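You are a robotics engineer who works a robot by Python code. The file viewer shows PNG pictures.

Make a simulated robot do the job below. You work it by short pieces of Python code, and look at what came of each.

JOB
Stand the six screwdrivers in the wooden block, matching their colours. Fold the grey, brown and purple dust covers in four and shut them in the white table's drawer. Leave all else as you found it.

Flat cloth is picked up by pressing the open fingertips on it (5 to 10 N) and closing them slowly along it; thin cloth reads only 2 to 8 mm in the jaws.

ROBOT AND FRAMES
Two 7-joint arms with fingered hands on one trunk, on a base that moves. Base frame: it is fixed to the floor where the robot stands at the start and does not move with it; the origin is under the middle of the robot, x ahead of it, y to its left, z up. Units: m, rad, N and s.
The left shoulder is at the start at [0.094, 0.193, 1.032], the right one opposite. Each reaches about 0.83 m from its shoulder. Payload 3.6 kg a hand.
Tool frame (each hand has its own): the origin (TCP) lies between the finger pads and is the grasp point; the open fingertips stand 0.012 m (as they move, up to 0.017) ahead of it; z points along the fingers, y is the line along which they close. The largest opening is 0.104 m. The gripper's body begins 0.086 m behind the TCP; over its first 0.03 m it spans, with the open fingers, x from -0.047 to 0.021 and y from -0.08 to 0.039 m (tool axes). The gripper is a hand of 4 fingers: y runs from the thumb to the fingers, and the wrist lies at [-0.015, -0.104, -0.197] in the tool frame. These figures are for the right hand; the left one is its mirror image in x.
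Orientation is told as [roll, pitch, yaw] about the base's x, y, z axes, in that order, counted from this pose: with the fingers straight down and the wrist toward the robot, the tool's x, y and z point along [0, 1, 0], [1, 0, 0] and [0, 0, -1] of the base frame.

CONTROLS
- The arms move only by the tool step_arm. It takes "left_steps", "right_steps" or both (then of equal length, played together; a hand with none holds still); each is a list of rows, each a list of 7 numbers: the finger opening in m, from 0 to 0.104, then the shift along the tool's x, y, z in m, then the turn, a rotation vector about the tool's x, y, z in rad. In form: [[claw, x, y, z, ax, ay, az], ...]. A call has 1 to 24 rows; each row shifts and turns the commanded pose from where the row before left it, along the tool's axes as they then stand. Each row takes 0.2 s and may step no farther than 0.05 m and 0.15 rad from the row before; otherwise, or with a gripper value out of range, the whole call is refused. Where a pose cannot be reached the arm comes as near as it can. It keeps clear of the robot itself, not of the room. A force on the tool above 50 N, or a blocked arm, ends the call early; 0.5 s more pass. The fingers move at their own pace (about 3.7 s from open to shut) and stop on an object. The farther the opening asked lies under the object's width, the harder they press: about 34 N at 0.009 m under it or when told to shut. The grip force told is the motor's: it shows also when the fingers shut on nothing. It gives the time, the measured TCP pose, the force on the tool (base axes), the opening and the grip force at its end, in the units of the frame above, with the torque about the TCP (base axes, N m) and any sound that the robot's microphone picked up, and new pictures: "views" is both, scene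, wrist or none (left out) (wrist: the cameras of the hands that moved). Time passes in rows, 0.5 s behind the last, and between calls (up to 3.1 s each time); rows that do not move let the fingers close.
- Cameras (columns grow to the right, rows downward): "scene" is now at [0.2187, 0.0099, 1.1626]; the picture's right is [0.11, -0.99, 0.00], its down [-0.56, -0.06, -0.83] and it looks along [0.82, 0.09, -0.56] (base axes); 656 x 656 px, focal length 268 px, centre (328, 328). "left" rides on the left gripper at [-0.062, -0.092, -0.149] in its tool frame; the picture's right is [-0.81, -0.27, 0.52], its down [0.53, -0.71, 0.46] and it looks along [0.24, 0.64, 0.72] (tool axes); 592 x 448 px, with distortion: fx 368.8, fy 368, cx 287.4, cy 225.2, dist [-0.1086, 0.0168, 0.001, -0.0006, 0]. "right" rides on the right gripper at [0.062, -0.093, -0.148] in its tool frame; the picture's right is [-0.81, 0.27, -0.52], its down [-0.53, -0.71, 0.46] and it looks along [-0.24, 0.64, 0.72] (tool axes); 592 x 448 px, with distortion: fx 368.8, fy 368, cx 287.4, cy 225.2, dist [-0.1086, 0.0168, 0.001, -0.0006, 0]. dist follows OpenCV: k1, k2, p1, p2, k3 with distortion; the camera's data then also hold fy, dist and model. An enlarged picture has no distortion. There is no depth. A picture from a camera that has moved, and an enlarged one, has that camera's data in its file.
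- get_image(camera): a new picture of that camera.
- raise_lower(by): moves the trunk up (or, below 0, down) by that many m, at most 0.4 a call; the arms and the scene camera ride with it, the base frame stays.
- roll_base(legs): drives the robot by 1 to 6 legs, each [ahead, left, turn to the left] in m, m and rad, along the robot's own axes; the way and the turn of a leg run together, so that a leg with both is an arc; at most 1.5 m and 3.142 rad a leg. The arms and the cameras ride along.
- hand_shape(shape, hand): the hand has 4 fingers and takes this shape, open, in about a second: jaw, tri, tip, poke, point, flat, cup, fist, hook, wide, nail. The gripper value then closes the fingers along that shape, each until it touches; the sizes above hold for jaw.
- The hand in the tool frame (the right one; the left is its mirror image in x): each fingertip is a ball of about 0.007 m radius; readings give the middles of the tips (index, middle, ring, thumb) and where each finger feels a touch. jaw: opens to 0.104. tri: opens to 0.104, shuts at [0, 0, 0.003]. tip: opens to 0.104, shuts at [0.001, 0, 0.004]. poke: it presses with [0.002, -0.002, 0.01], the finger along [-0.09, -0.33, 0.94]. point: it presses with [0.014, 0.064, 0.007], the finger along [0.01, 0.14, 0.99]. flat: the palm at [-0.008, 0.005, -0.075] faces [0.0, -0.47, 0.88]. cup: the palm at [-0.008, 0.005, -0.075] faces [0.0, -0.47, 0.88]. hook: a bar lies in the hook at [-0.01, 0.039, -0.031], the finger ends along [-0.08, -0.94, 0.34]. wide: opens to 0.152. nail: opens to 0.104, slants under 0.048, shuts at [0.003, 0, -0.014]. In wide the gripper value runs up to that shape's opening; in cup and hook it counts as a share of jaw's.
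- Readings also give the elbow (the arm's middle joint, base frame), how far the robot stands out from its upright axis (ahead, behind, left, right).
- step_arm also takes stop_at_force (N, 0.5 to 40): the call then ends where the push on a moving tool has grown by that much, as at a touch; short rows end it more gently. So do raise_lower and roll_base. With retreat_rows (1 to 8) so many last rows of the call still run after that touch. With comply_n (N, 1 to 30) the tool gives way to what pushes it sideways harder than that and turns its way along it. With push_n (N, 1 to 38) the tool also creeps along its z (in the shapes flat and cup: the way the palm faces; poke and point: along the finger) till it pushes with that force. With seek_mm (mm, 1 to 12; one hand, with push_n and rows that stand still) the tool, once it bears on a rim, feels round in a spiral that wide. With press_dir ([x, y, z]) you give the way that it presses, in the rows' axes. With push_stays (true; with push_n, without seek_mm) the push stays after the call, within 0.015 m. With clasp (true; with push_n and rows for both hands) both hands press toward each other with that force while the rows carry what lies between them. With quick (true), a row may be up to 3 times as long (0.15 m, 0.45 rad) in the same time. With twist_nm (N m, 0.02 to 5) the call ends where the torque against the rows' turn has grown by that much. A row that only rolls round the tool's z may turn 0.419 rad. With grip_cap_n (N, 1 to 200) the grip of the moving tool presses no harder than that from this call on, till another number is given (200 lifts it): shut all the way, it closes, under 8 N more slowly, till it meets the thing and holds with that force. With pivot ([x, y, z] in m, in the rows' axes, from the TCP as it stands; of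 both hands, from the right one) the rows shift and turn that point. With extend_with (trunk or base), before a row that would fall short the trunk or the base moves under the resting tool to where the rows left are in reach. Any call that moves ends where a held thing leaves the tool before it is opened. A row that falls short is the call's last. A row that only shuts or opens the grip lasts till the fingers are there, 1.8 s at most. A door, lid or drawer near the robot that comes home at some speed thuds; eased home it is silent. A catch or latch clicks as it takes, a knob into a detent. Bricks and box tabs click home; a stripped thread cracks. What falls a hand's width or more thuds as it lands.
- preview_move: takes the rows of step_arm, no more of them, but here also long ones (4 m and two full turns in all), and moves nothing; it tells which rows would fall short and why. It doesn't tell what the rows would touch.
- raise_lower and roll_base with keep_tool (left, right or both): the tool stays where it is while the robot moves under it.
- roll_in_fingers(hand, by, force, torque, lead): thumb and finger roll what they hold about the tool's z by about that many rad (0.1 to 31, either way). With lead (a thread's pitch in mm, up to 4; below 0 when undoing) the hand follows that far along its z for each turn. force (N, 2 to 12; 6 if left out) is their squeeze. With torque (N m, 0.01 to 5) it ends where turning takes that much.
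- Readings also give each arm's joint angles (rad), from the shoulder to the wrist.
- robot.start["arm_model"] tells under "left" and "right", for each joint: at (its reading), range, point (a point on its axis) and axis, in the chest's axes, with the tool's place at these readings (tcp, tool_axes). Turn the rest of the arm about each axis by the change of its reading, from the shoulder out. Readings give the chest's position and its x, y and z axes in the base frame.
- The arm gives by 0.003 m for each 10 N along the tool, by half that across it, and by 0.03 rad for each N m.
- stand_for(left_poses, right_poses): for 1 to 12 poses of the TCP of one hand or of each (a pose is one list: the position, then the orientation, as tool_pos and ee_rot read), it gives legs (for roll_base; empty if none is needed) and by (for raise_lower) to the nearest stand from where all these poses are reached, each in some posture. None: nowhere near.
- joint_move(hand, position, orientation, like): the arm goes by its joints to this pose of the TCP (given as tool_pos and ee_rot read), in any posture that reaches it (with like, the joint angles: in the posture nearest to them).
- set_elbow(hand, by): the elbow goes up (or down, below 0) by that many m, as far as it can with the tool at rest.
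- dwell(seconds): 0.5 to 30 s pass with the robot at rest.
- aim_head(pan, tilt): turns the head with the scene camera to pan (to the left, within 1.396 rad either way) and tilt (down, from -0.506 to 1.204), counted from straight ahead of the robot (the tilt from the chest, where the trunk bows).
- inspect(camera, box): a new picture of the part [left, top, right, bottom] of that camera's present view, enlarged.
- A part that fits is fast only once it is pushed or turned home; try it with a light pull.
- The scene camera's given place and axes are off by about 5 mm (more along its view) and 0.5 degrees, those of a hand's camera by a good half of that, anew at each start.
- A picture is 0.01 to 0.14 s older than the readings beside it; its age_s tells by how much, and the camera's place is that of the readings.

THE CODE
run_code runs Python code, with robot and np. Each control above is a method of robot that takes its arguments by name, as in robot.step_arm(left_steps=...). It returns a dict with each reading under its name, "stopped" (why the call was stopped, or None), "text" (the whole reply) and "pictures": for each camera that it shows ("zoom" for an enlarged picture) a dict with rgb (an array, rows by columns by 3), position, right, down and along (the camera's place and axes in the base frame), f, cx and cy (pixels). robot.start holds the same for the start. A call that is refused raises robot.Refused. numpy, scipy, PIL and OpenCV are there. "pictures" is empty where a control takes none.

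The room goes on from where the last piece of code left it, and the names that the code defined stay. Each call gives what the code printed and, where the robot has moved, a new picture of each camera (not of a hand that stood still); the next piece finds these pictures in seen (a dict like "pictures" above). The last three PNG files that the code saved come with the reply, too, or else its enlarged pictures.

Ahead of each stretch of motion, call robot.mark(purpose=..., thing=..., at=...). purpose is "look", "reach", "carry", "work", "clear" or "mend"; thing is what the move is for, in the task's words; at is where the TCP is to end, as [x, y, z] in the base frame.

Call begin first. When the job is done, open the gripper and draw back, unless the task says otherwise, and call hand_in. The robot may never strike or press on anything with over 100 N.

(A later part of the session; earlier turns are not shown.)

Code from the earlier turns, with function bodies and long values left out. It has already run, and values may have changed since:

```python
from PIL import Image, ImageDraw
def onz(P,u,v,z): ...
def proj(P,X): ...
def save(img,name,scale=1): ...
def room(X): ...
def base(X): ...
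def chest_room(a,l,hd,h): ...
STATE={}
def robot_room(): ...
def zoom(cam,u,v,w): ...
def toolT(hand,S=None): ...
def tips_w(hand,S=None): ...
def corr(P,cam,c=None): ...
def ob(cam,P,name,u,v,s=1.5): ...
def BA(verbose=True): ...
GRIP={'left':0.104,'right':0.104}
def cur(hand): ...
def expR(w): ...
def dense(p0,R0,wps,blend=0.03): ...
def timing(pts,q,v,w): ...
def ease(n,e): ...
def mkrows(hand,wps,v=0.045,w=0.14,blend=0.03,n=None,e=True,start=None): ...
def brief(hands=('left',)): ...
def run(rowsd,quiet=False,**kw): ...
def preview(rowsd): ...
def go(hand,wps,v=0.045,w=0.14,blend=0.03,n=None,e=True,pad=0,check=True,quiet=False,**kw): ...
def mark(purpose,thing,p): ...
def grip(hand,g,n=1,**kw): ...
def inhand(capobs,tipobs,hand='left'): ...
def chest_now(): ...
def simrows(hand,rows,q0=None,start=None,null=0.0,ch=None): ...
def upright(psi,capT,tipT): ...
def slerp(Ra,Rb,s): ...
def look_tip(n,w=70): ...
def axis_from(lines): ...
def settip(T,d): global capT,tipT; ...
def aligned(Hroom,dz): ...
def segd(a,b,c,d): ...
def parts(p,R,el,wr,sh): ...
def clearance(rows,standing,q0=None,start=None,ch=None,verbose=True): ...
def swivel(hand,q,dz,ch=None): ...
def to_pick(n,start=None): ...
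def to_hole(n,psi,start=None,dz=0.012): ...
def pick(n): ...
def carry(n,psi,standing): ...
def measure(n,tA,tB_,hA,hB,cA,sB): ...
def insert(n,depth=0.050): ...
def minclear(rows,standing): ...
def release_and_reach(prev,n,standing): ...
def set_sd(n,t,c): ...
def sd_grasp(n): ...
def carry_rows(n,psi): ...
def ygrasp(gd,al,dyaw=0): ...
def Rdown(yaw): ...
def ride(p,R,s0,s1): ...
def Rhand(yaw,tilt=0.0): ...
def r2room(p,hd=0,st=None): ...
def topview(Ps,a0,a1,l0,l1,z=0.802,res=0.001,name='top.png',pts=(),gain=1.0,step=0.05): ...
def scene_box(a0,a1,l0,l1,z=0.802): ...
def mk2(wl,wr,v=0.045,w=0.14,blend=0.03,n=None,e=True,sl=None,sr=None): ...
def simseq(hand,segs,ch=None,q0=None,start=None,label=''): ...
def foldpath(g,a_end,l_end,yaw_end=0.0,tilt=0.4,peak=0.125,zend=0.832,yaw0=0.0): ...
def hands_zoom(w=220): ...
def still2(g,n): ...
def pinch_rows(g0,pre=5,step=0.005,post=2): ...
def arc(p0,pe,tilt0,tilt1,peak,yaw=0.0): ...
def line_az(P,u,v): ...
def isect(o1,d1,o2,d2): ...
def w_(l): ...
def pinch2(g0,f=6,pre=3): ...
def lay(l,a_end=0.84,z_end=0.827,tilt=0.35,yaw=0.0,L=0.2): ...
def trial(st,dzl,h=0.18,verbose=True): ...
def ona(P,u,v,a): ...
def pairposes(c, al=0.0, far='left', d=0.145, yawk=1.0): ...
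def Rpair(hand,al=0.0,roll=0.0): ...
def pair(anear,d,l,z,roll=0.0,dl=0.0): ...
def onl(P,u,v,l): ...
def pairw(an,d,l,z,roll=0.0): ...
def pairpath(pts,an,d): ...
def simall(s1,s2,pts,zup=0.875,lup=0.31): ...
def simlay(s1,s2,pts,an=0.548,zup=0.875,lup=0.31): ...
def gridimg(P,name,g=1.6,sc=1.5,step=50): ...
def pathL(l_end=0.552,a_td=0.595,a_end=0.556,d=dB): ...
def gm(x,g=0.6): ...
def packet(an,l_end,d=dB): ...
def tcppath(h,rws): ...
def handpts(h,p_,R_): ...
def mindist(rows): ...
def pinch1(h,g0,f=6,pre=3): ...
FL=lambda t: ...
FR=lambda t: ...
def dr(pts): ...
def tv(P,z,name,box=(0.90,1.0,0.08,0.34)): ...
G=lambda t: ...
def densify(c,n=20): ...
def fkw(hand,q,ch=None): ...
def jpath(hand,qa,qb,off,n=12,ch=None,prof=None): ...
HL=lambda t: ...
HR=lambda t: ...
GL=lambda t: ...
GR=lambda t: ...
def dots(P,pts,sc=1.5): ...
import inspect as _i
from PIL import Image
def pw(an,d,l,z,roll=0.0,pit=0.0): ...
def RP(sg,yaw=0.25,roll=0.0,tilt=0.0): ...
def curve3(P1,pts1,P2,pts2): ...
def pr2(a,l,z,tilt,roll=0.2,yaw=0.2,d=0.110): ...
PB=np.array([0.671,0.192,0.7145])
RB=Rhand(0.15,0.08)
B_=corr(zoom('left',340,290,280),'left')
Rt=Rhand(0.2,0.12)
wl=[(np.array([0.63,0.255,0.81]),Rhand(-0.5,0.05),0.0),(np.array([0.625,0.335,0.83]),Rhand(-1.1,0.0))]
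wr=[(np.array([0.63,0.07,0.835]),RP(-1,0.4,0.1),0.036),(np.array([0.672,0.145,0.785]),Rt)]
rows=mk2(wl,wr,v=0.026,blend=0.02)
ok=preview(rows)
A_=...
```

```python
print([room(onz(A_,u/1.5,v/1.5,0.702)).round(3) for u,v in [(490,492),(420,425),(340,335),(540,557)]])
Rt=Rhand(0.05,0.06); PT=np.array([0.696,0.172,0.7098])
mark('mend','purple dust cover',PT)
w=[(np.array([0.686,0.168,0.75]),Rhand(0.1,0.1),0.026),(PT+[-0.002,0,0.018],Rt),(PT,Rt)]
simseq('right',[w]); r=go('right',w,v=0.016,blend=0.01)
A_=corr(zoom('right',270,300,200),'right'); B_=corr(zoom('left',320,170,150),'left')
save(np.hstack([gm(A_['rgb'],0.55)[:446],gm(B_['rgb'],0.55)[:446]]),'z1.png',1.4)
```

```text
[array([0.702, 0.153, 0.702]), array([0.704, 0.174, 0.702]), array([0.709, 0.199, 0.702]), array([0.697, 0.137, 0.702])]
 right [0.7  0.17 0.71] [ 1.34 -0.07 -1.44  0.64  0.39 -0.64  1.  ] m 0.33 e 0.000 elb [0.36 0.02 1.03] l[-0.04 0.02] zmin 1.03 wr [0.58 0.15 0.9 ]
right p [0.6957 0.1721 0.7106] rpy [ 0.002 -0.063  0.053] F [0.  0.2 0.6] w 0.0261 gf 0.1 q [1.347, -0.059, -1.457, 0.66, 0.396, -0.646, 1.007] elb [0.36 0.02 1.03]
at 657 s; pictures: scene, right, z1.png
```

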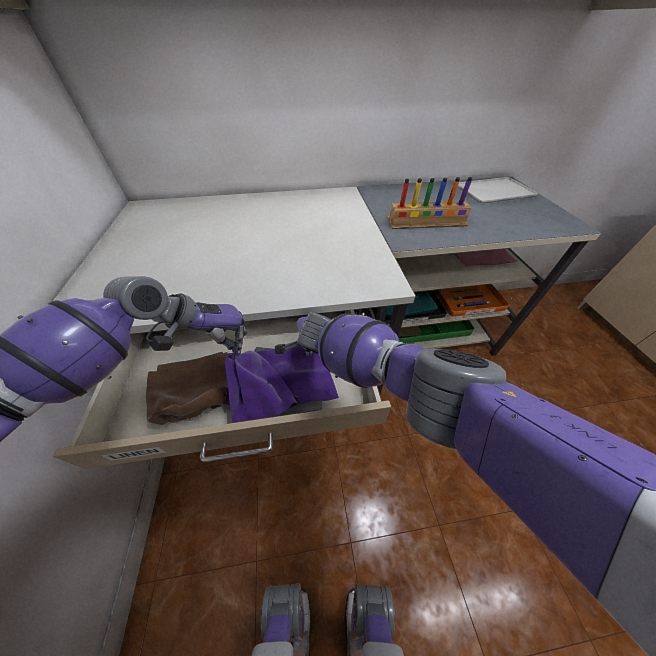

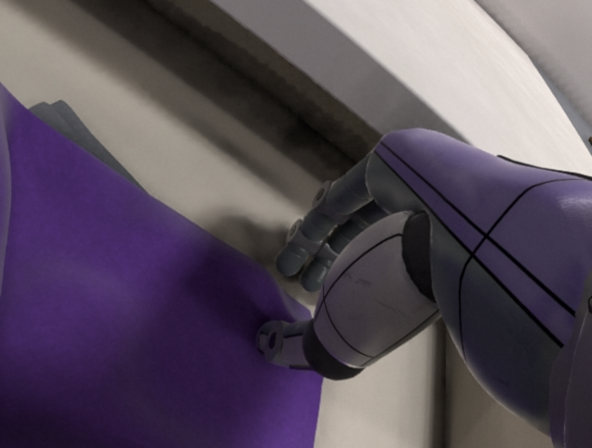

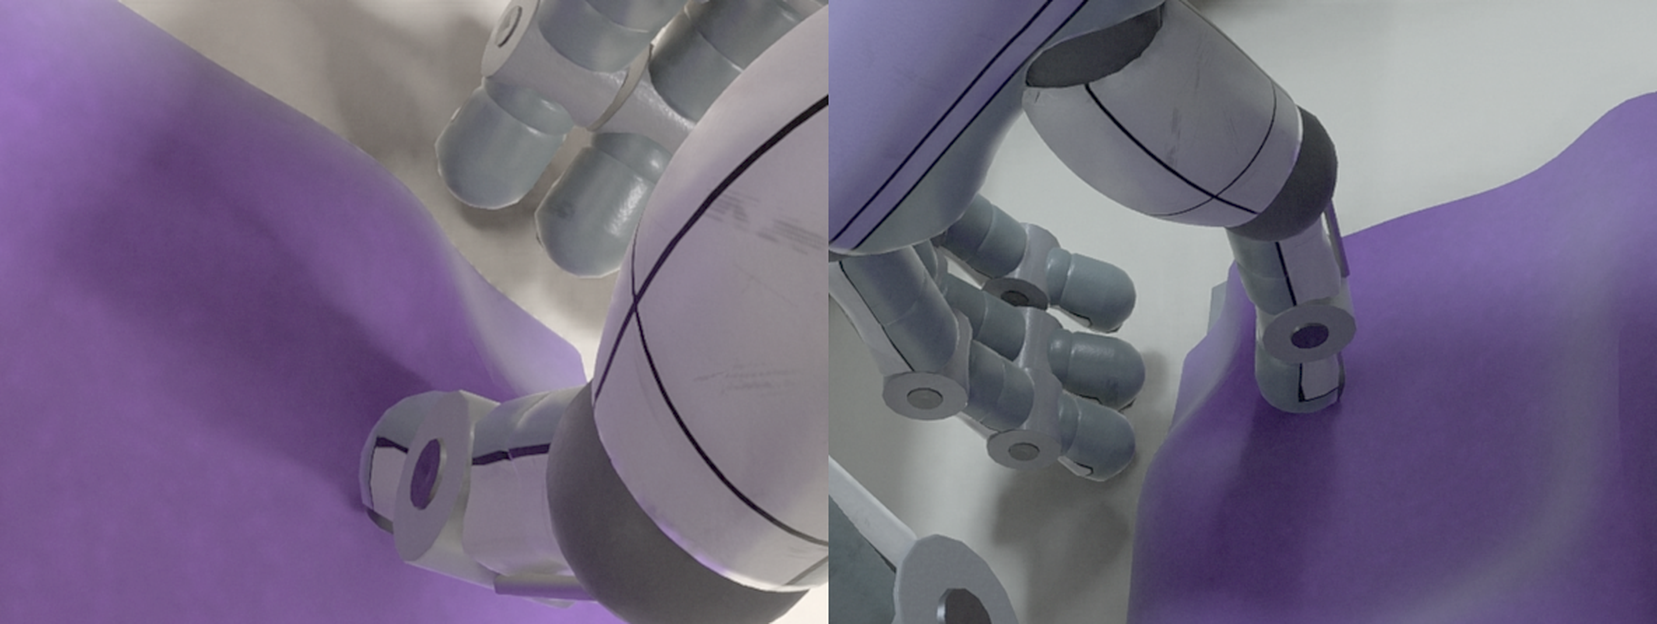

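```python
p_,R_=cur('right'); d=R_.T@np.array([-0.002,0,-0.0004])
r=run({'right':[[0.0]+d.tolist()+[0,0,0]]*3+[[0.0,0,0,0,0,0,0]]})
r=go('right',[(np.array([0.675,0.17,0.75]),Rt,0.0)],v=0.016)
A_=corr(zoom('right',270,310,260),'right'); B_=corr(zoom('left',340,150,190),'left')
save(np.hstack([gm(A_['rgb'],0.55)[:446],gm(B_['rgb'],0.55)[:446]]),'z1.png',1.4)
```

```text
right p [0.6901 0.1727 0.7096] rpy [ 0.002 -0.063  0.054] F [-0.5 -0.2  3.2] w 0.0 gf 0.0 q [1.339, -0.038, -1.457, 0.709, 0.372, -0.668, 1.033] elb [0.36 0.01 1.03]
right p [0.6751 0.1698 0.7497] rpy [ 0.002 -0.056  0.053] F [ 0.   0.2 -0.9] w 0.0 gf 33.9 q [1.358, 0.105, -1.431, 1.042, 0.361, -0.871, 1.068] elb [ 0.36 -0.04  1.03]
at 660 s; pictures: scene, right, z1.png
```

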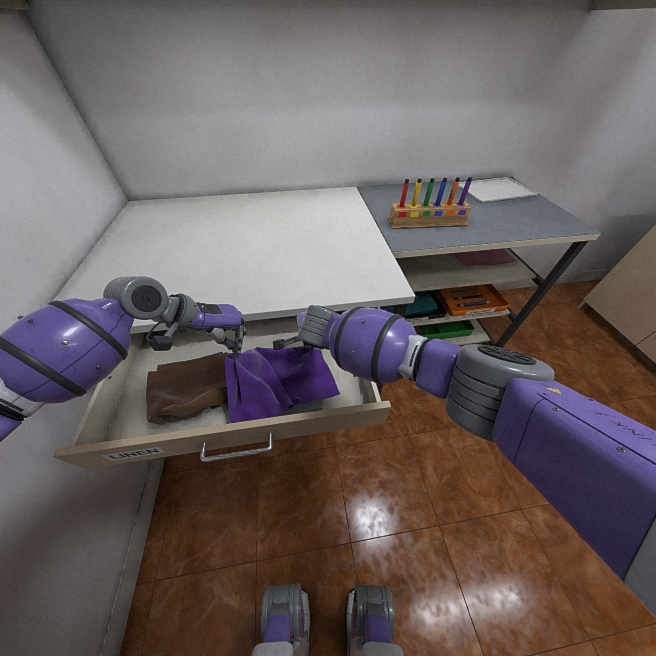

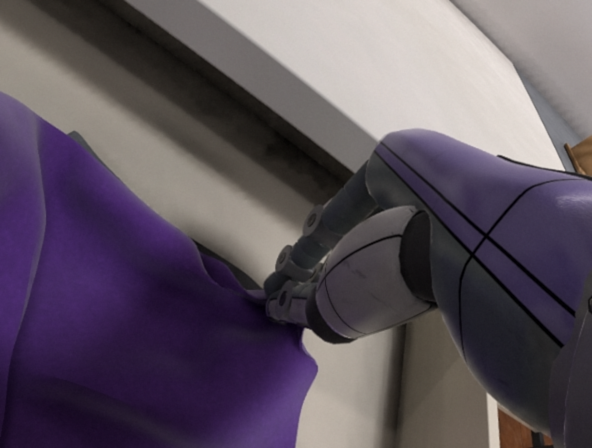

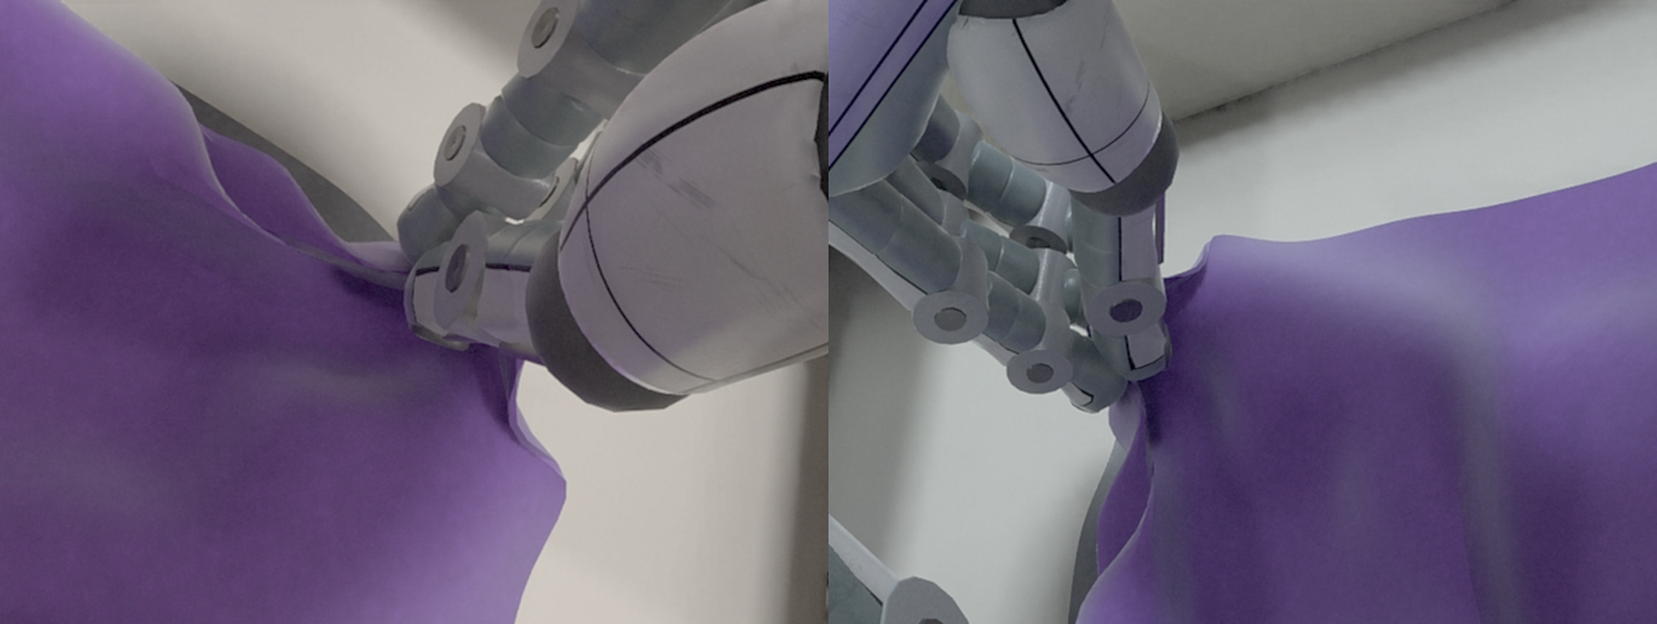

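```python
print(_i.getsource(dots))
E=[np.array([0.6994+(0.722-0.6994)*f,0.1334+(0.314-0.1334)*f,0.698]) for f in np.linspace(0,1,10)]+[np.array([0.6994-0.02*i,0.1334+0.0022*i,0.698]) for i in range(1,6)]
Rc=corr(robot.get_image(camera='right')['pictures']['right'],'right'); Lc=corr(robot.get_image(camera='left')['pictures']['left'],'left')
def dd(P,pts,name,sc=1.5,g=0.5):
    im=Image.fromarray(gm(P['rgb'],g)).resize((int(P['rgb'].shape[1]*sc),int(P['rgb'].shape[0]*sc)),Image.LANCZOS); d=ImageDraw.Draw(im)
    for u,v in proj(P,np.array([base(p) for p in pts])): d.ellipse([u*sc-3,v*sc-3,u*sc+3,v*sc+3],outline=(255,0,0))
    im.save(name)
A_=corr(zoom('right',210,250,360),'right'); B_=corr(zoom('left',330,190,240),'left'); C_=corr(zoom('scene',305,355,80),'scene')
dd(A_,E,'z1.png'); dd(B_,E,'z2.png'); dd(C_,E,'z3.png',1.2)
```

```text
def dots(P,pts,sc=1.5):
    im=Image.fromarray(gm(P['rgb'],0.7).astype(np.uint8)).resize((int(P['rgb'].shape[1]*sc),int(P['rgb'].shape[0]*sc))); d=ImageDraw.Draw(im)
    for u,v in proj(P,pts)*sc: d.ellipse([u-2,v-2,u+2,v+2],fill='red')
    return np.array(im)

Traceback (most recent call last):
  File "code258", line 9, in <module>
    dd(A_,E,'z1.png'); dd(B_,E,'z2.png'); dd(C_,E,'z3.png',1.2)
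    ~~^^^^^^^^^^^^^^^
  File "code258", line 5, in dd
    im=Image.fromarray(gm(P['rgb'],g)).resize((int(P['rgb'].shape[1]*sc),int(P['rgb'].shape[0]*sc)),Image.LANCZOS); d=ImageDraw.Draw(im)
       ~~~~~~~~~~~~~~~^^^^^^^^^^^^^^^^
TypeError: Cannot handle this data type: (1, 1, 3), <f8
at 660 s; pictures: 1029_zoom.png, 1030_zoom.png, 1031_zoom.png
```

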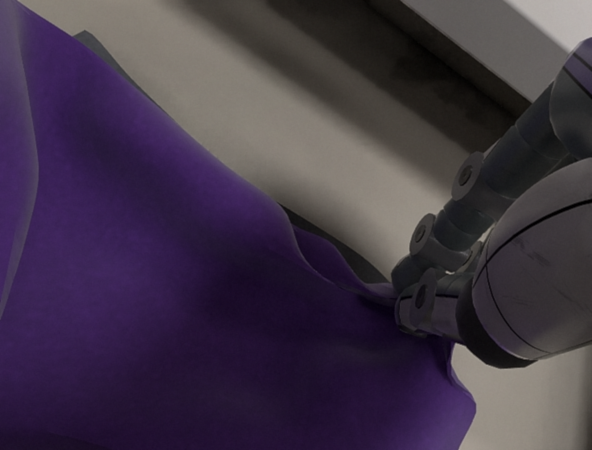

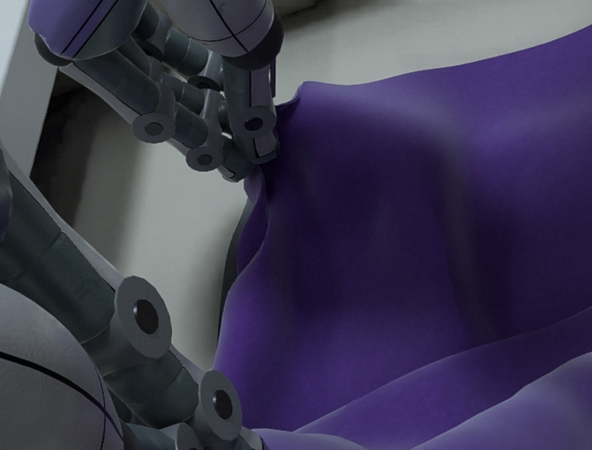

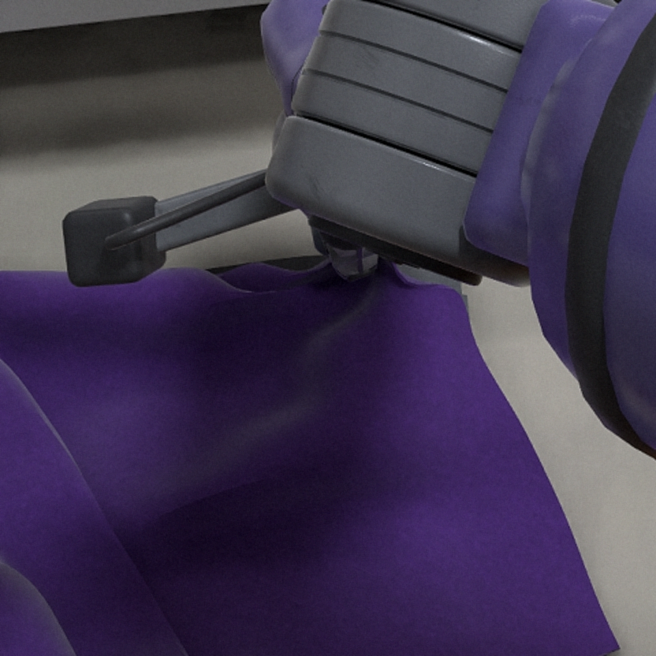

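```python
EP=np.array([base(p) for p in E])
save(np.hstack([dots(A_,EP,1.4)[:625],dots(B_,EP,1.4)[:625]]),'z1.png'); save(dots(C_,EP,1.3),'z2.png')
```

```text
at 660 s; pictures: z1.png, z2.png
```

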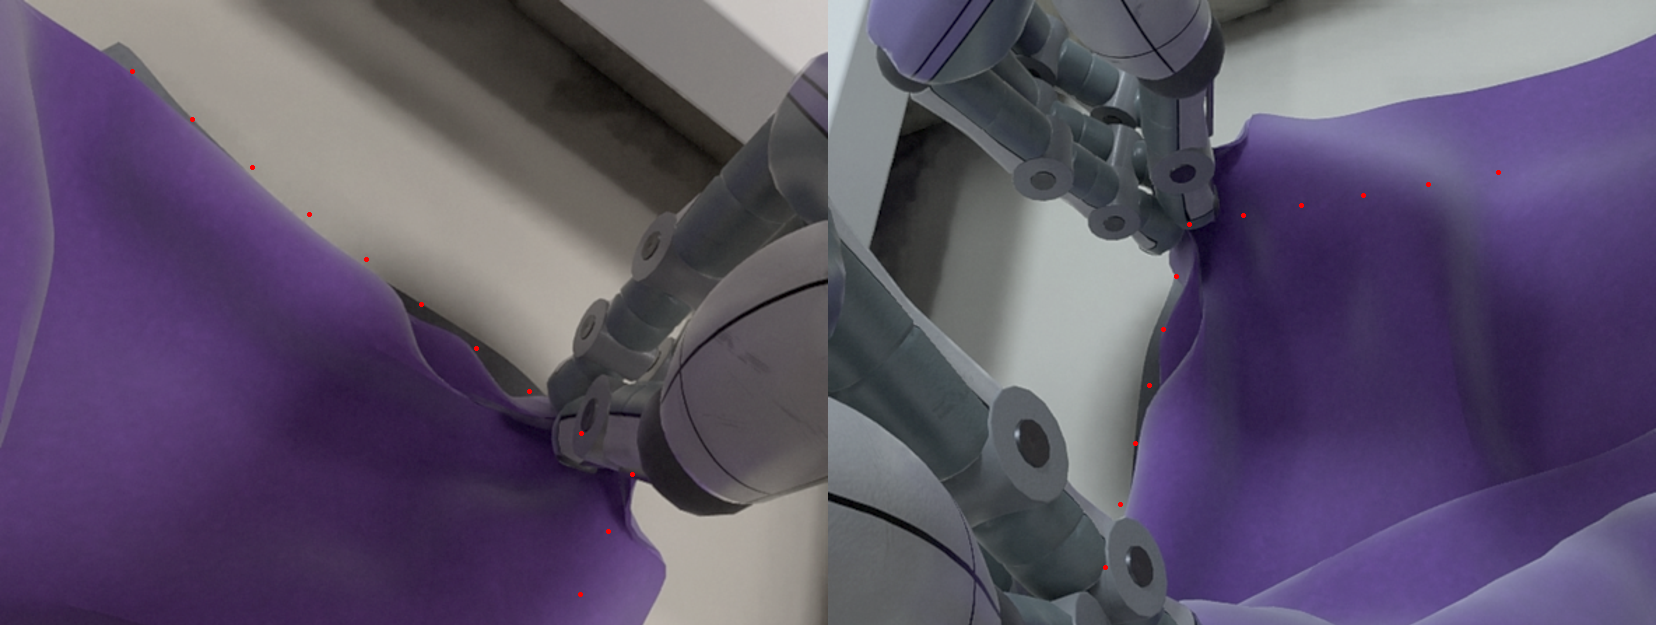

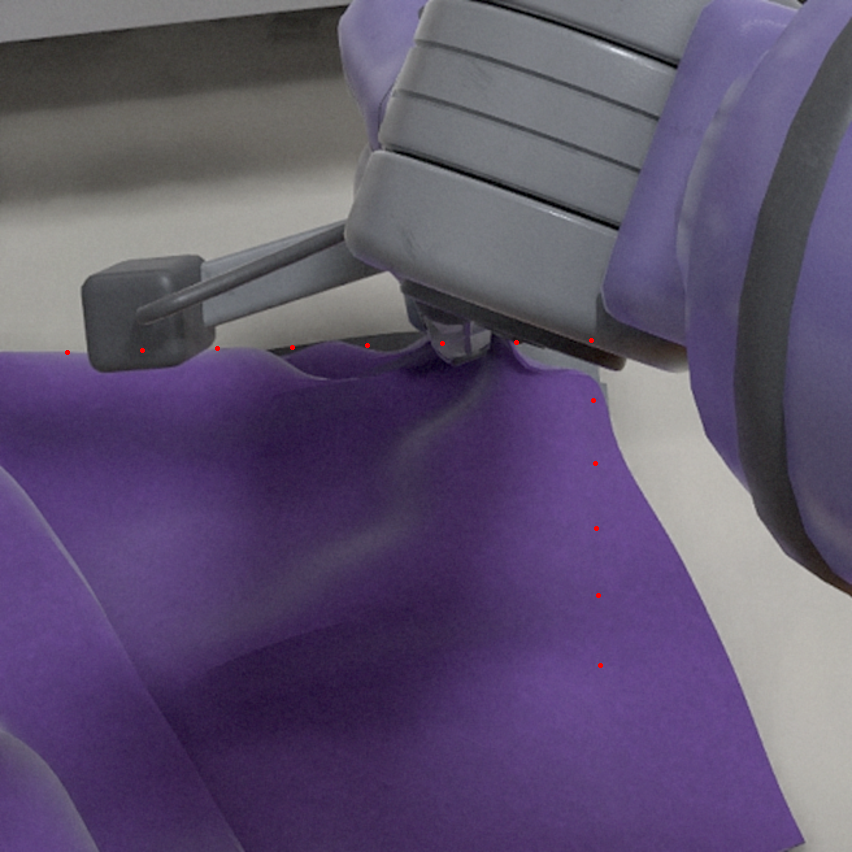

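```python
print(robot_room())
for h in ['left','right']:
    print(h, cur(h))
S=robot.get_image(camera='scene')['pictures']['scene']
save(S['rgb'],'s.png',1.5)
```

```text
[ 0.0768  0.2034 -0.153 ]
left (array([0.625 , 0.3347, 0.8303]), array([[ 0.8894,  0.4572, -0.0036],
       [ 0.4572, -0.8894,  0.0004],
       [-0.003 , -0.002 , -1.    ]]))
right (array([0.6751, 0.1698, 0.7497]), array([[-0.0531,  0.997 ,  0.0558],
       [ 0.9986,  0.0529,  0.005 ],
       [ 0.002 ,  0.056 , -0.9984]]))
at 660 s; pictures: s.png
```

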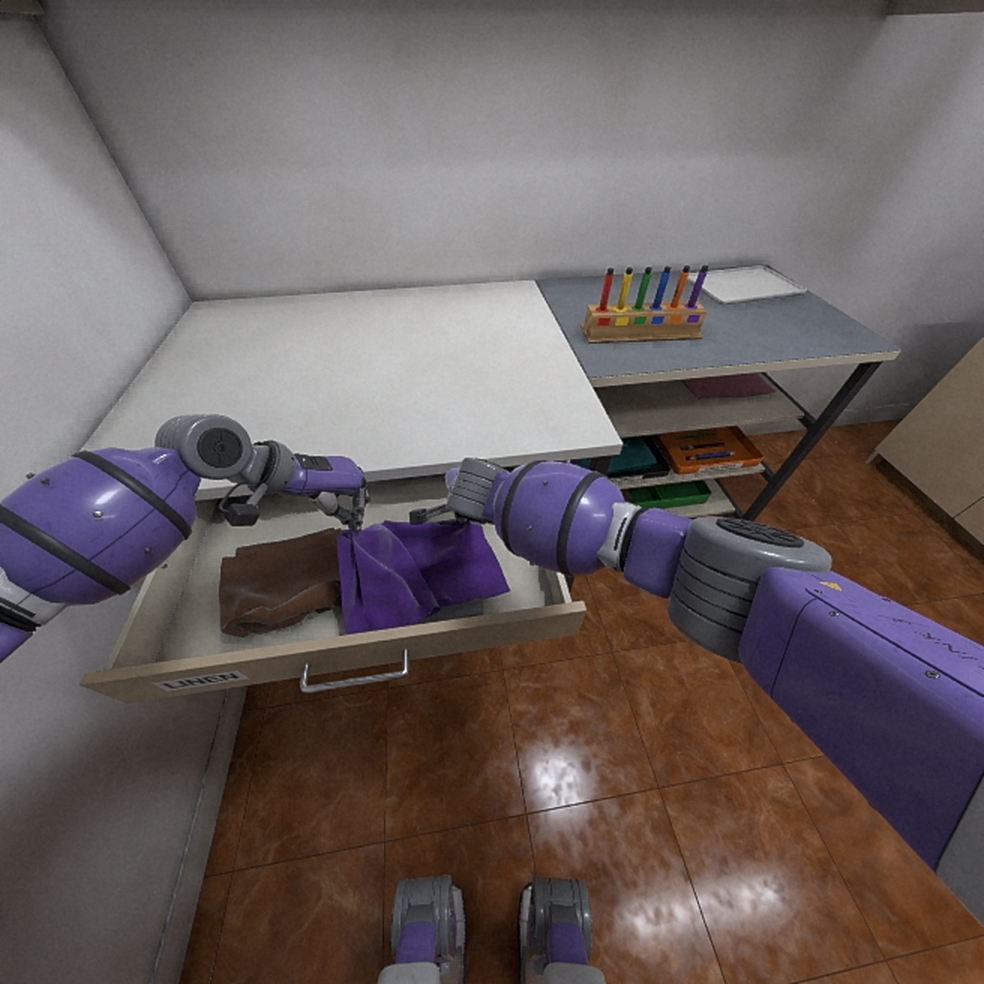

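```python
Z=zoom('scene',270,375,160)
save(gm(Z['rgb'],0.7),'z.png',1.3)
L=robot.get_image(camera='left')['pictures']['left']; R=robot.get_image(camera='right')['pictures']['right']
save(gm(L['rgb'],0.7),'l.png',1.5); save(gm(R['rgb'],0.7),'r.png',1.5)
brief(['left','right']); print(GRIP)
wl=[(np.array([0.62,0.36,0.92]),Rhand(-1.2)),(np.array([0.62,0.40,1.05]),Rhand(-1.3))]
wr=[(np.array([0.65,0.15,0.87]),Rhand(0.08,0.08)),(np.array([0.62,0.12,1.05]),Rhand(0.1,0.1))]
simseq('left',[wl]); simseq('right',[wr])
rows=mk2(wl,wr); print(len(rows['left']), mindist(rows), preview(rows))
```

```text
left p [0.625  0.3347 0.8303] rpy [-0.003  0.002 -1.096] F [ 0.   0.8 -0.4] w 0.0 gf 34.3 q [1.019, 0.815, -0.707, 1.553, 1.307, -1.042, -0.585] elb [0.34 0.58 1.04]
right p [0.6751 0.1698 0.7497] rpy [ 0.002 -0.056  0.053] F [ 0.   0.2 -0.9] w 0.0 gf 33.9 q [1.358, 0.105, -1.431, 1.042, 0.361, -0.871, 1.068] elb [ 0.36 -0.04  1.03]
{'left': 0.0, 'right': 0.0}
 left [0.62 0.4  1.05] [ 1.39  0.98 -0.56  1.6   1.66 -1.55 -0.68] m 0.46 e 0.000 elb [0.37 0.61 1.13] l[0.58 0.61] zmin 1.05 wr [0.61 0.5  1.25]
 right [0.62 0.12 1.05] [ 1.74  0.46 -1.18  1.87  0.78 -1.5   1.  ] m 0.51 e 0.000 elb [ 0.37 -0.15  1.15] l[-0.15 -0.05] zmin 1.04 wr [0.5  0.09 1.24]
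9 [0.113, 0.13, 0.148, 0.166, 0.185, 0.204, 0.223, 0.234, 0.239] True
at 660 s; pictures: scene, z.png, l.png, r.png
```

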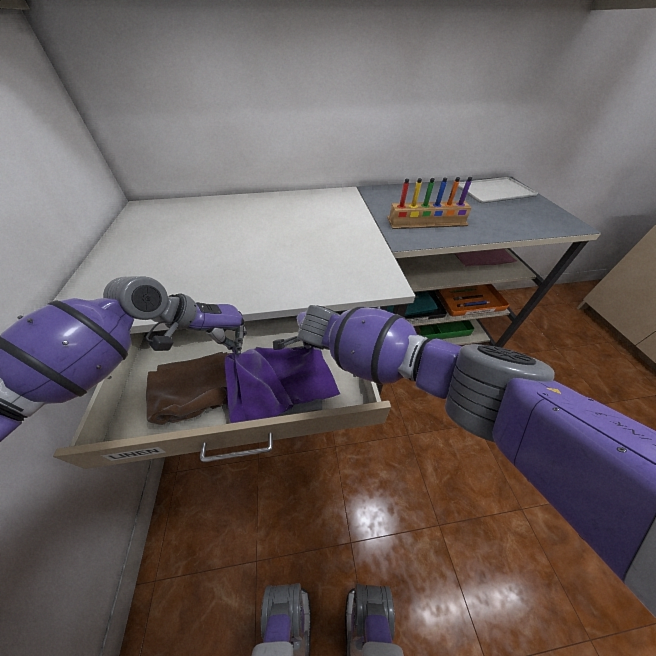

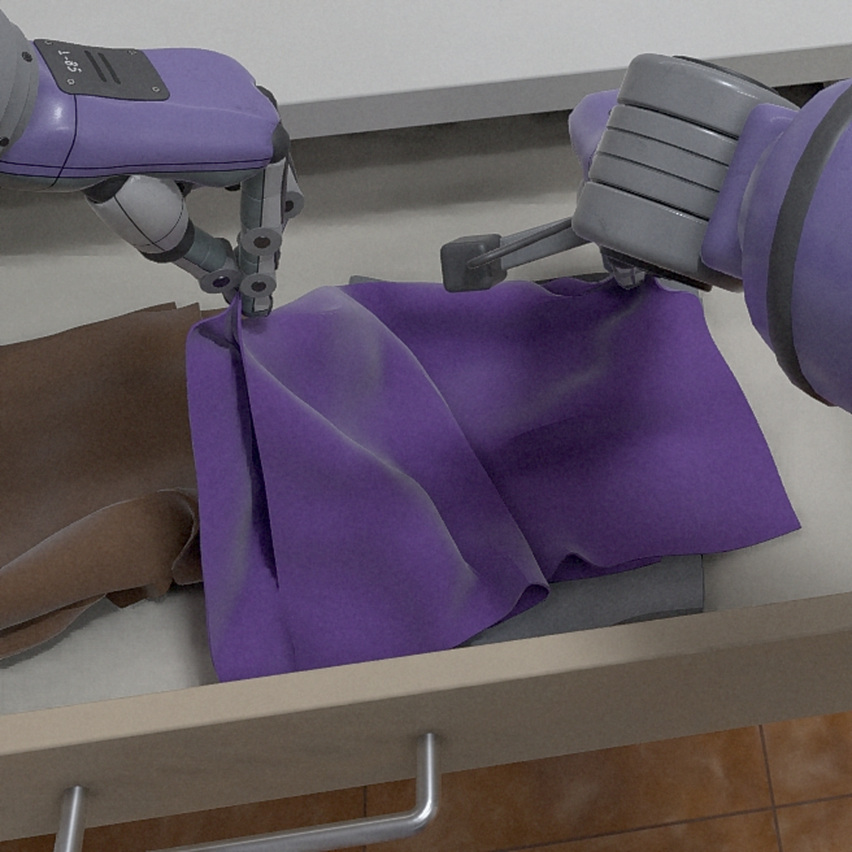

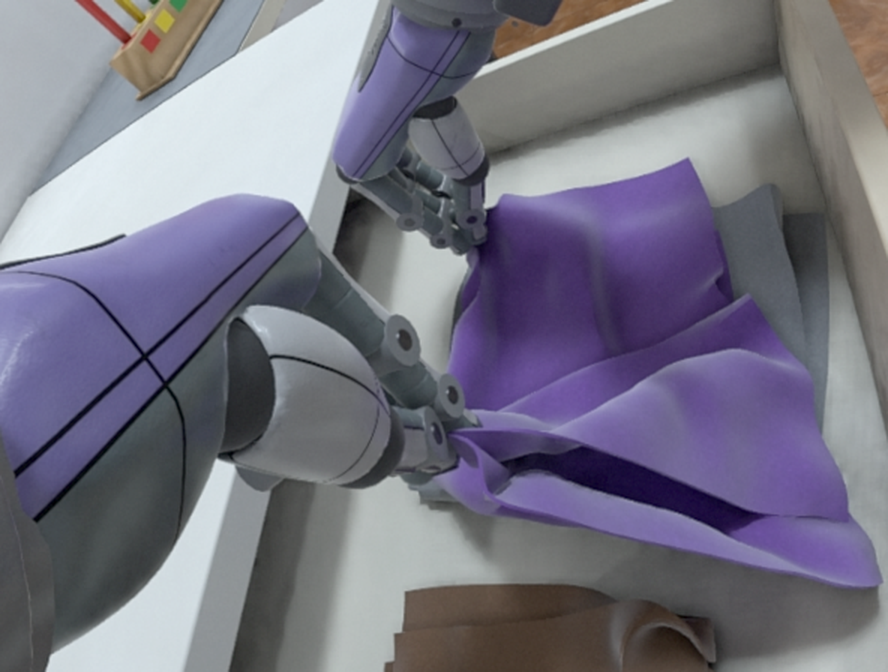

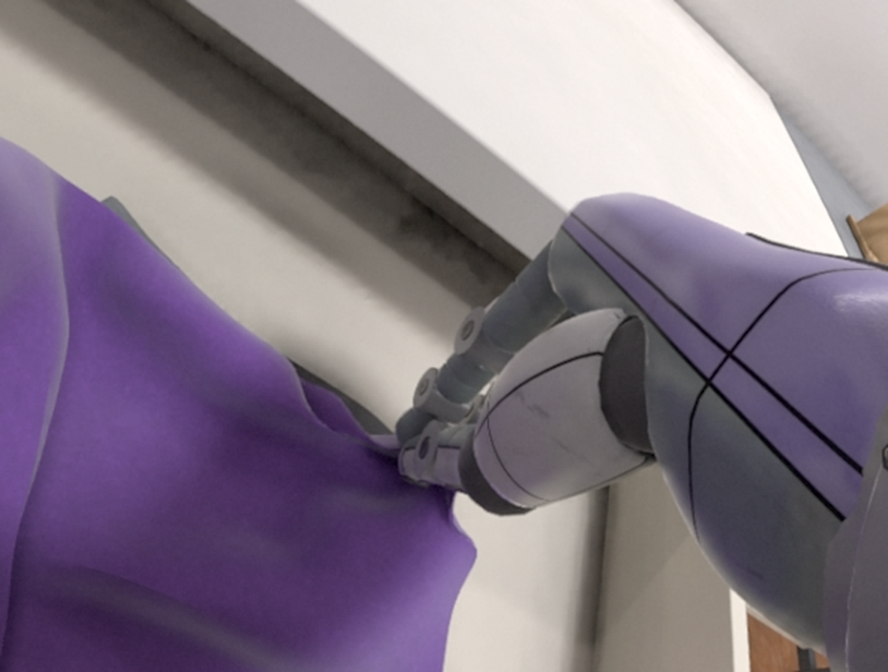

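```python
mark('mend','purple dust cover',[0.62,0.395,1.05])
wl=[(np.array([0.62,0.36,0.92]),Rhand(-1.2)),(np.array([0.62,0.395,1.05]),Rhand(-1.3))]
wr=[(np.array([0.65,0.15,0.87]),Rhand(0.08,0.08)),(np.array([0.62,0.125,1.05]),Rhand(0.1,0.1))]
rows=mk2(wl,wr,v=0.035)
r=run(rows)
S=corr(robot.get_image(camera='scene')['pictures']['scene'],'scene')
Z=zoom('scene',265,330,240)
save(gm(Z['rgb'],0.7),'z.png',1.3)
```

```text
left p [0.6198 0.3948 1.05  ] rpy [ 0.005 -0.002 -1.298] F [-0.2  0.8 -0.2] w 0.0 gf 2.8 q [1.386, 0.979, -0.571, 1.611, 1.656, -1.538, -0.67] elb [0.37 0.61 1.13]
right p [0.6188 0.1245 1.0495] rpy [ 0.    -0.098  0.096] F [ 0.1  0.4 -0.7] w 0.0 gf 34.0 q [1.754, 0.457, -1.211, 1.866, 0.784, -1.496, 1.023] elb [ 0.37 -0.15  1.15]
at 663 s; pictures: scene, right, left, z.png
```

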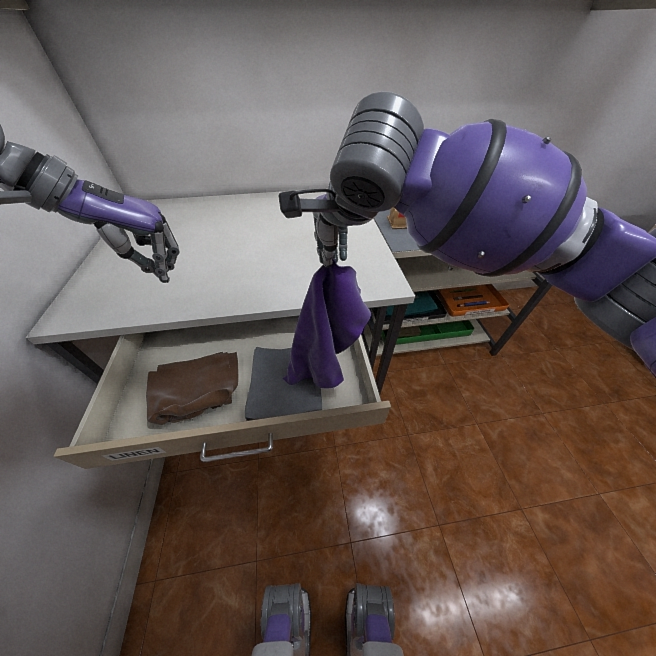

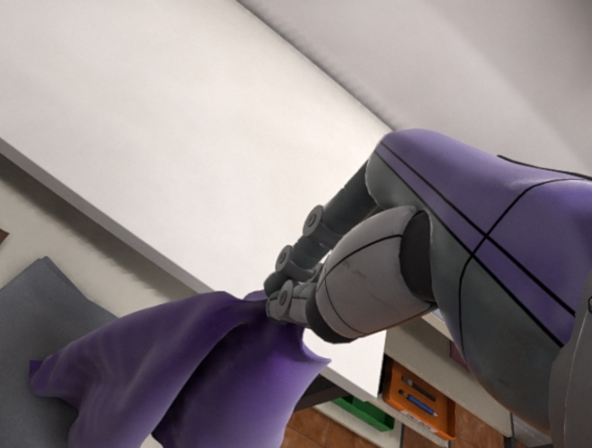

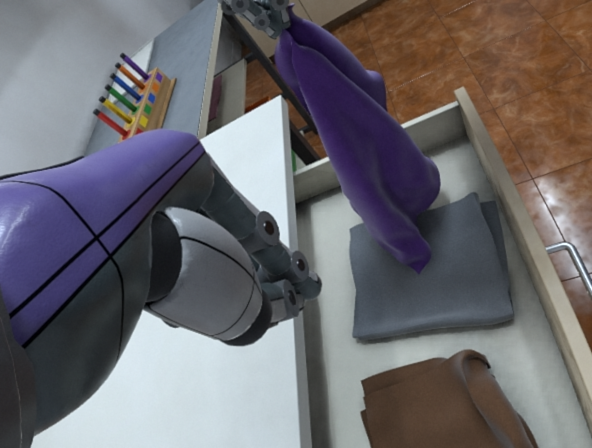

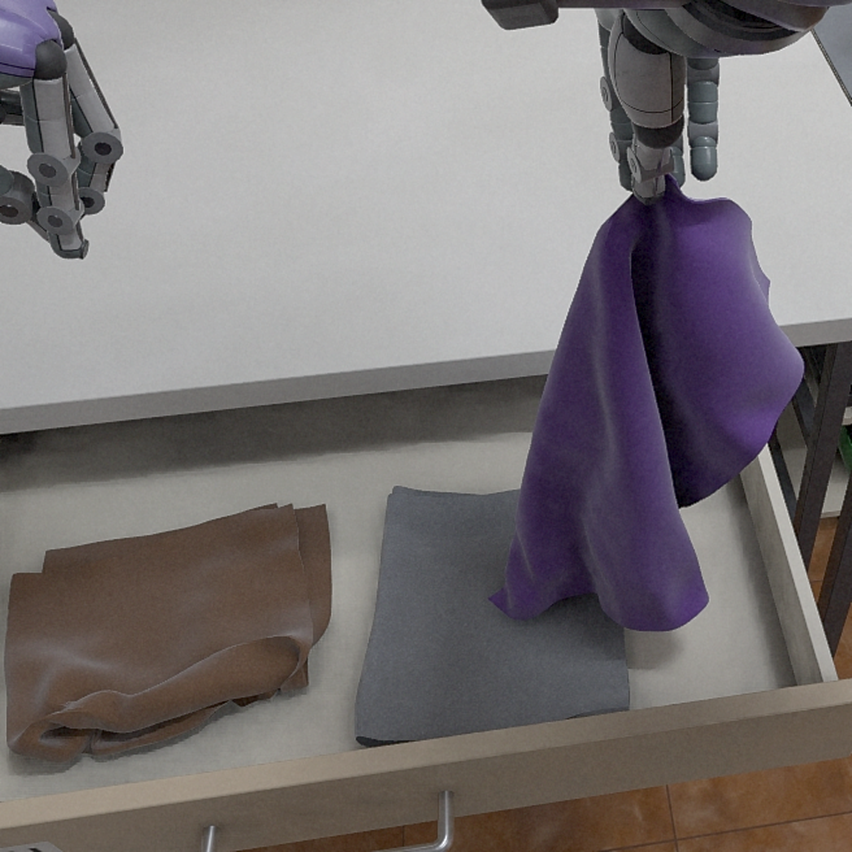

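```python
ZL=zoom('left',355,145,290); ZS=zoom('scene',325,325,140); ZR=zoom('right',180,350,330)
save(gm(ZL['rgb'],0.55),'zl.png',1.5); save(gm(ZS['rgb'],0.55),'zs.png',1.3); save(gm(ZR['rgb'],0.6),'zr.png',1.5)
print(ZL['rgb'].shape,ZS['rgb'].shape,ZR['rgb'].shape)
print(STATE['left_fingertips'] if 'left_fingertips' in STATE else [k for k in STATE])
```

```text
(450, 592, 3) (656, 656, 3) (450, 592, 3)
[[-0.0103, 0.0027, 0.0038], [0.0102, 0.0007, 0.0031], [0.0239, -0.0038, -0.0658], [0.0001, 0.0014, 0.0004]]
at 666 s; pictures: zl.png, zs.png, zr.png
```

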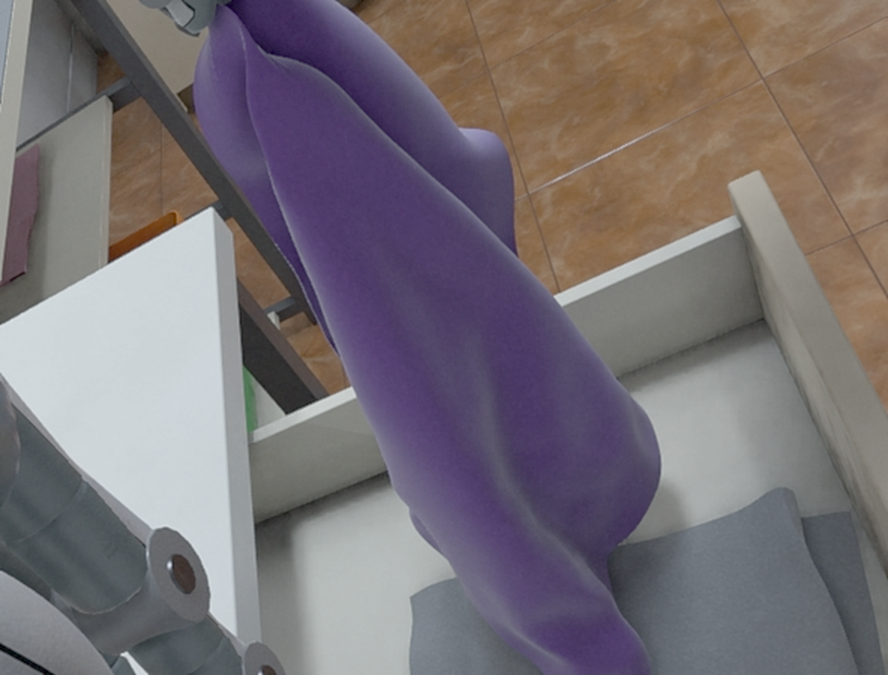

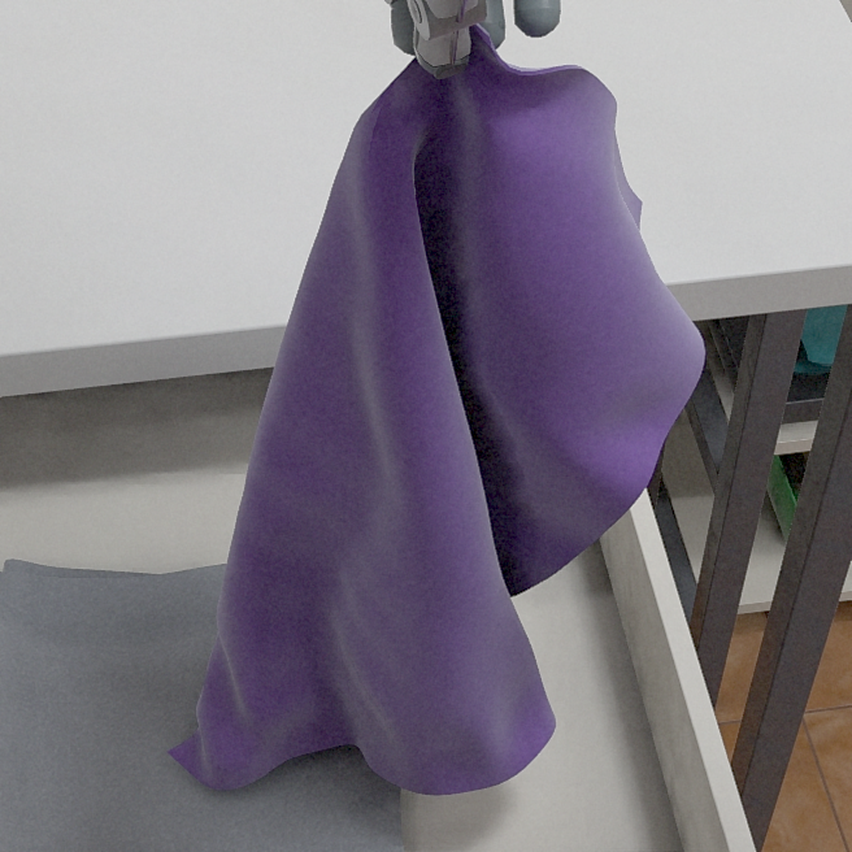

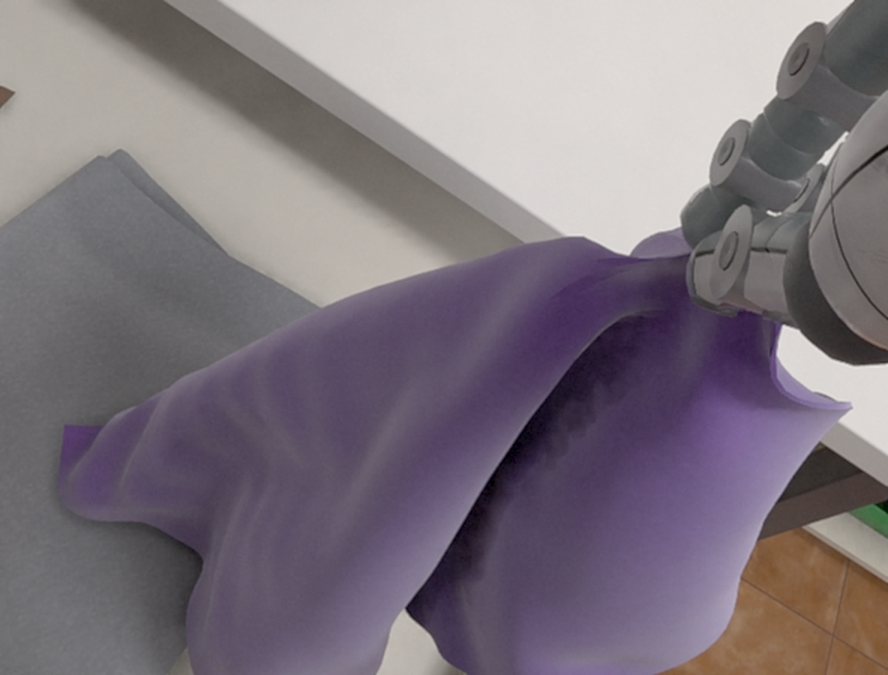

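```python
B1=(0.338,0.18,-0.175)
wr=[(np.array([0.68,0.11,1.195]),Rhand(0.1,0.45))]
wl=[(np.array([0.56,0.58,1.05]),Rhand(-0.5,0.2))]
qr,str_=simseq('right',[wr]); ql,stl=simseq('left',[wl])
```

```text
 right [0.68 0.11 1.2 ] [ 1.92  0.46 -1.11  1.79  0.68 -1.38  0.95] m 0.52 e 0.000 elb [ 0.37 -0.15  1.21] l[-0.15 -0.15] zmin 1.16 wr [0.5  0.08 1.33]
 left [0.56 0.58 1.05] [ 0.95  1.99 -0.83  1.92  2.39 -0.46 -0.72] m 0.47 e 0.000 elb [0.17 0.68 1.32] l[0.63 0.69] zmin 1.13 wr [0.44 0.66 1.22]
at 666 s; pictures: none, as the robot has not moved
```

```python
brief(['left','right']); s0=robot_room(); print(s0)
B1=(0.338,0.18,-0.175); ch=chest_room(*B1,0.18)
wr=[(np.array([0.68,0.10,1.195]),Rhand(0.1,0.45))]
qr,str_=simseq('right',[wr])
for wl in ([(np.array([0.62,0.56,1.05]),Rhand(-0.6,0.2))],[(np.array([0.66,0.62,1.03]),Rhand(-0.5,0.3))],[(np.array([0.60,0.66,1.0]),Rhand(-0.2,0.3))]):
    ql,stl=simseq('left',[wl]); print(ride(*stl,s0,B1)[0])
st=ride(*str_,s0,B1); print(st[0])
drag=[(np.array([0.95,0.12,1.12]),Rhand(0.1,0.35)),(np.array([0.95,0.34,0.92]),Rhand(0.15,0.25)),(np.array([0.95,0.45,0.835]),Rhand(0.2,0.2))]
simseq('right',[drag],ch=ch,q0=qr,start=st)
```

```text
left p [0.6198 0.3948 1.05  ] rpy [ 0.005 -0.002 -1.298] F [-0.2  0.8 -0.2] w 0.0 gf 2.8 q [1.386, 0.979, -0.571, 1.611, 1.656, -1.538, -0.67] elb [0.37 0.61 1.13]
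right p [0.6188 0.1245 1.0495] rpy [ 0.    -0.098  0.096] F [ 0.1  0.4 -0.7] w 0.0 gf 34.0 q [1.754, 0.457, -1.211, 1.866, 0.784, -1.496, 1.023] elb [ 0.37 -0.15  1.15]
[ 0.0768  0.2034 -0.153 ]
 right [0.68 0.1  1.2 ] [ 1.91  0.49 -1.1   1.8   0.69 -1.36  0.93] m 0.52 e 0.000 elb [ 0.37 -0.16  1.2 ] l[-0.16 -0.15] zmin 1.16 wr [0.5  0.07 1.33]
 left [0.62 0.56 1.05] [ 0.73  1.7  -0.4   1.71  2.1  -0.7  -0.57] m 0.52 e 0.000 elb [0.23 0.69 1.25] l[0.62 0.69] zmin 1.13 wr [0.51 0.65 1.22]
[0.8889 0.5245 1.05  ]
 left [0.66 0.62 1.03] [ 0.59  1.54 -0.21  1.45  2.12 -0.72 -0.74] m 0.53 e 0.000 elb [0.24 0.69 1.2 ] l[0.62 0.69] zmin 1.13 wr [0.53 0.71 1.19]
[0.9302 0.5836 1.03  ]
 left [0.6  0.66 1.  ] [ 0.9   1.88 -0.96  1.74  2.49 -0.19 -0.77] m 0.37 e 0.000 elb [0.19 0.69 1.29] l[0.62 0.69] zmin 1.13 wr [0.45 0.71 1.16]
[0.8711 0.6249 1.    ]
[0.9388 0.0633 1.195 ]
 right [0.95 0.45 0.84] [ 1.55 -0.4  -1.43  0.03  0.51 -0.39  0.81] m 0.00 e 0.329 elb [0.64 0.08 1.09] l[-0.18 0.08] zmin 1.09 wr [0.9  0.13 0.97]
at 666 s; pictures: none, as the robot has not moved
```

```python
for l1,yaw in ((0.28,0.2),(0.32,0.3),(0.36,0.4),(0.40,0.5)):
  for a in (0.95,):
    drag=[(np.array([a,l1-0.35,1.13]),Rhand(0.1,0.35)),(np.array([a,l1-0.11,0.92]),Rhand(yaw*0.8,0.3)),(np.array([a,l1,0.835]),Rhand(yaw,0.3))]
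    simseq('right',[drag],ch=ch,q0=qr,start=st,label=str(l1))
```

```text
0.28 right [0.95 0.28 0.84] [ 1.39 -0.14 -1.42  1.06  0.1  -0.9   1.16] m 0.27 e 0.000 elb [0.63 0.01 1.04] l[-0.25 0.01] zmin 1.04 wr [0.8  0.23 0.99]
0.32 right [0.95 0.32 0.84] [ 1.42 -0.24 -1.45  0.92  0.16 -0.79  1.08] m 0.17 e 0.000 elb [0.63 0.04 1.05] l[-0.24 0.04] zmin 1.05 wr [0.8  0.26 0.99]
0.36 right [0.95 0.36 0.84] [ 1.44 -0.36 -1.47  0.72  0.25 -0.65  0.98] m 0.04 e 0.000 elb [0.63 0.07 1.06] l[-0.21 0.07] zmin 1.06 wr [0.81 0.28 0.99]
0.4 right [0.95 0.4  0.84] [ 1.47 -0.4  -1.51  0.48  0.41 -0.49  0.82] m 0.00 e 0.091 elb [0.63 0.08 1.07] l[-0.19 0.08] zmin 1.07 wr [0.84 0.25 0.98]
at 666 s; pictures: none, as the robot has not moved
```

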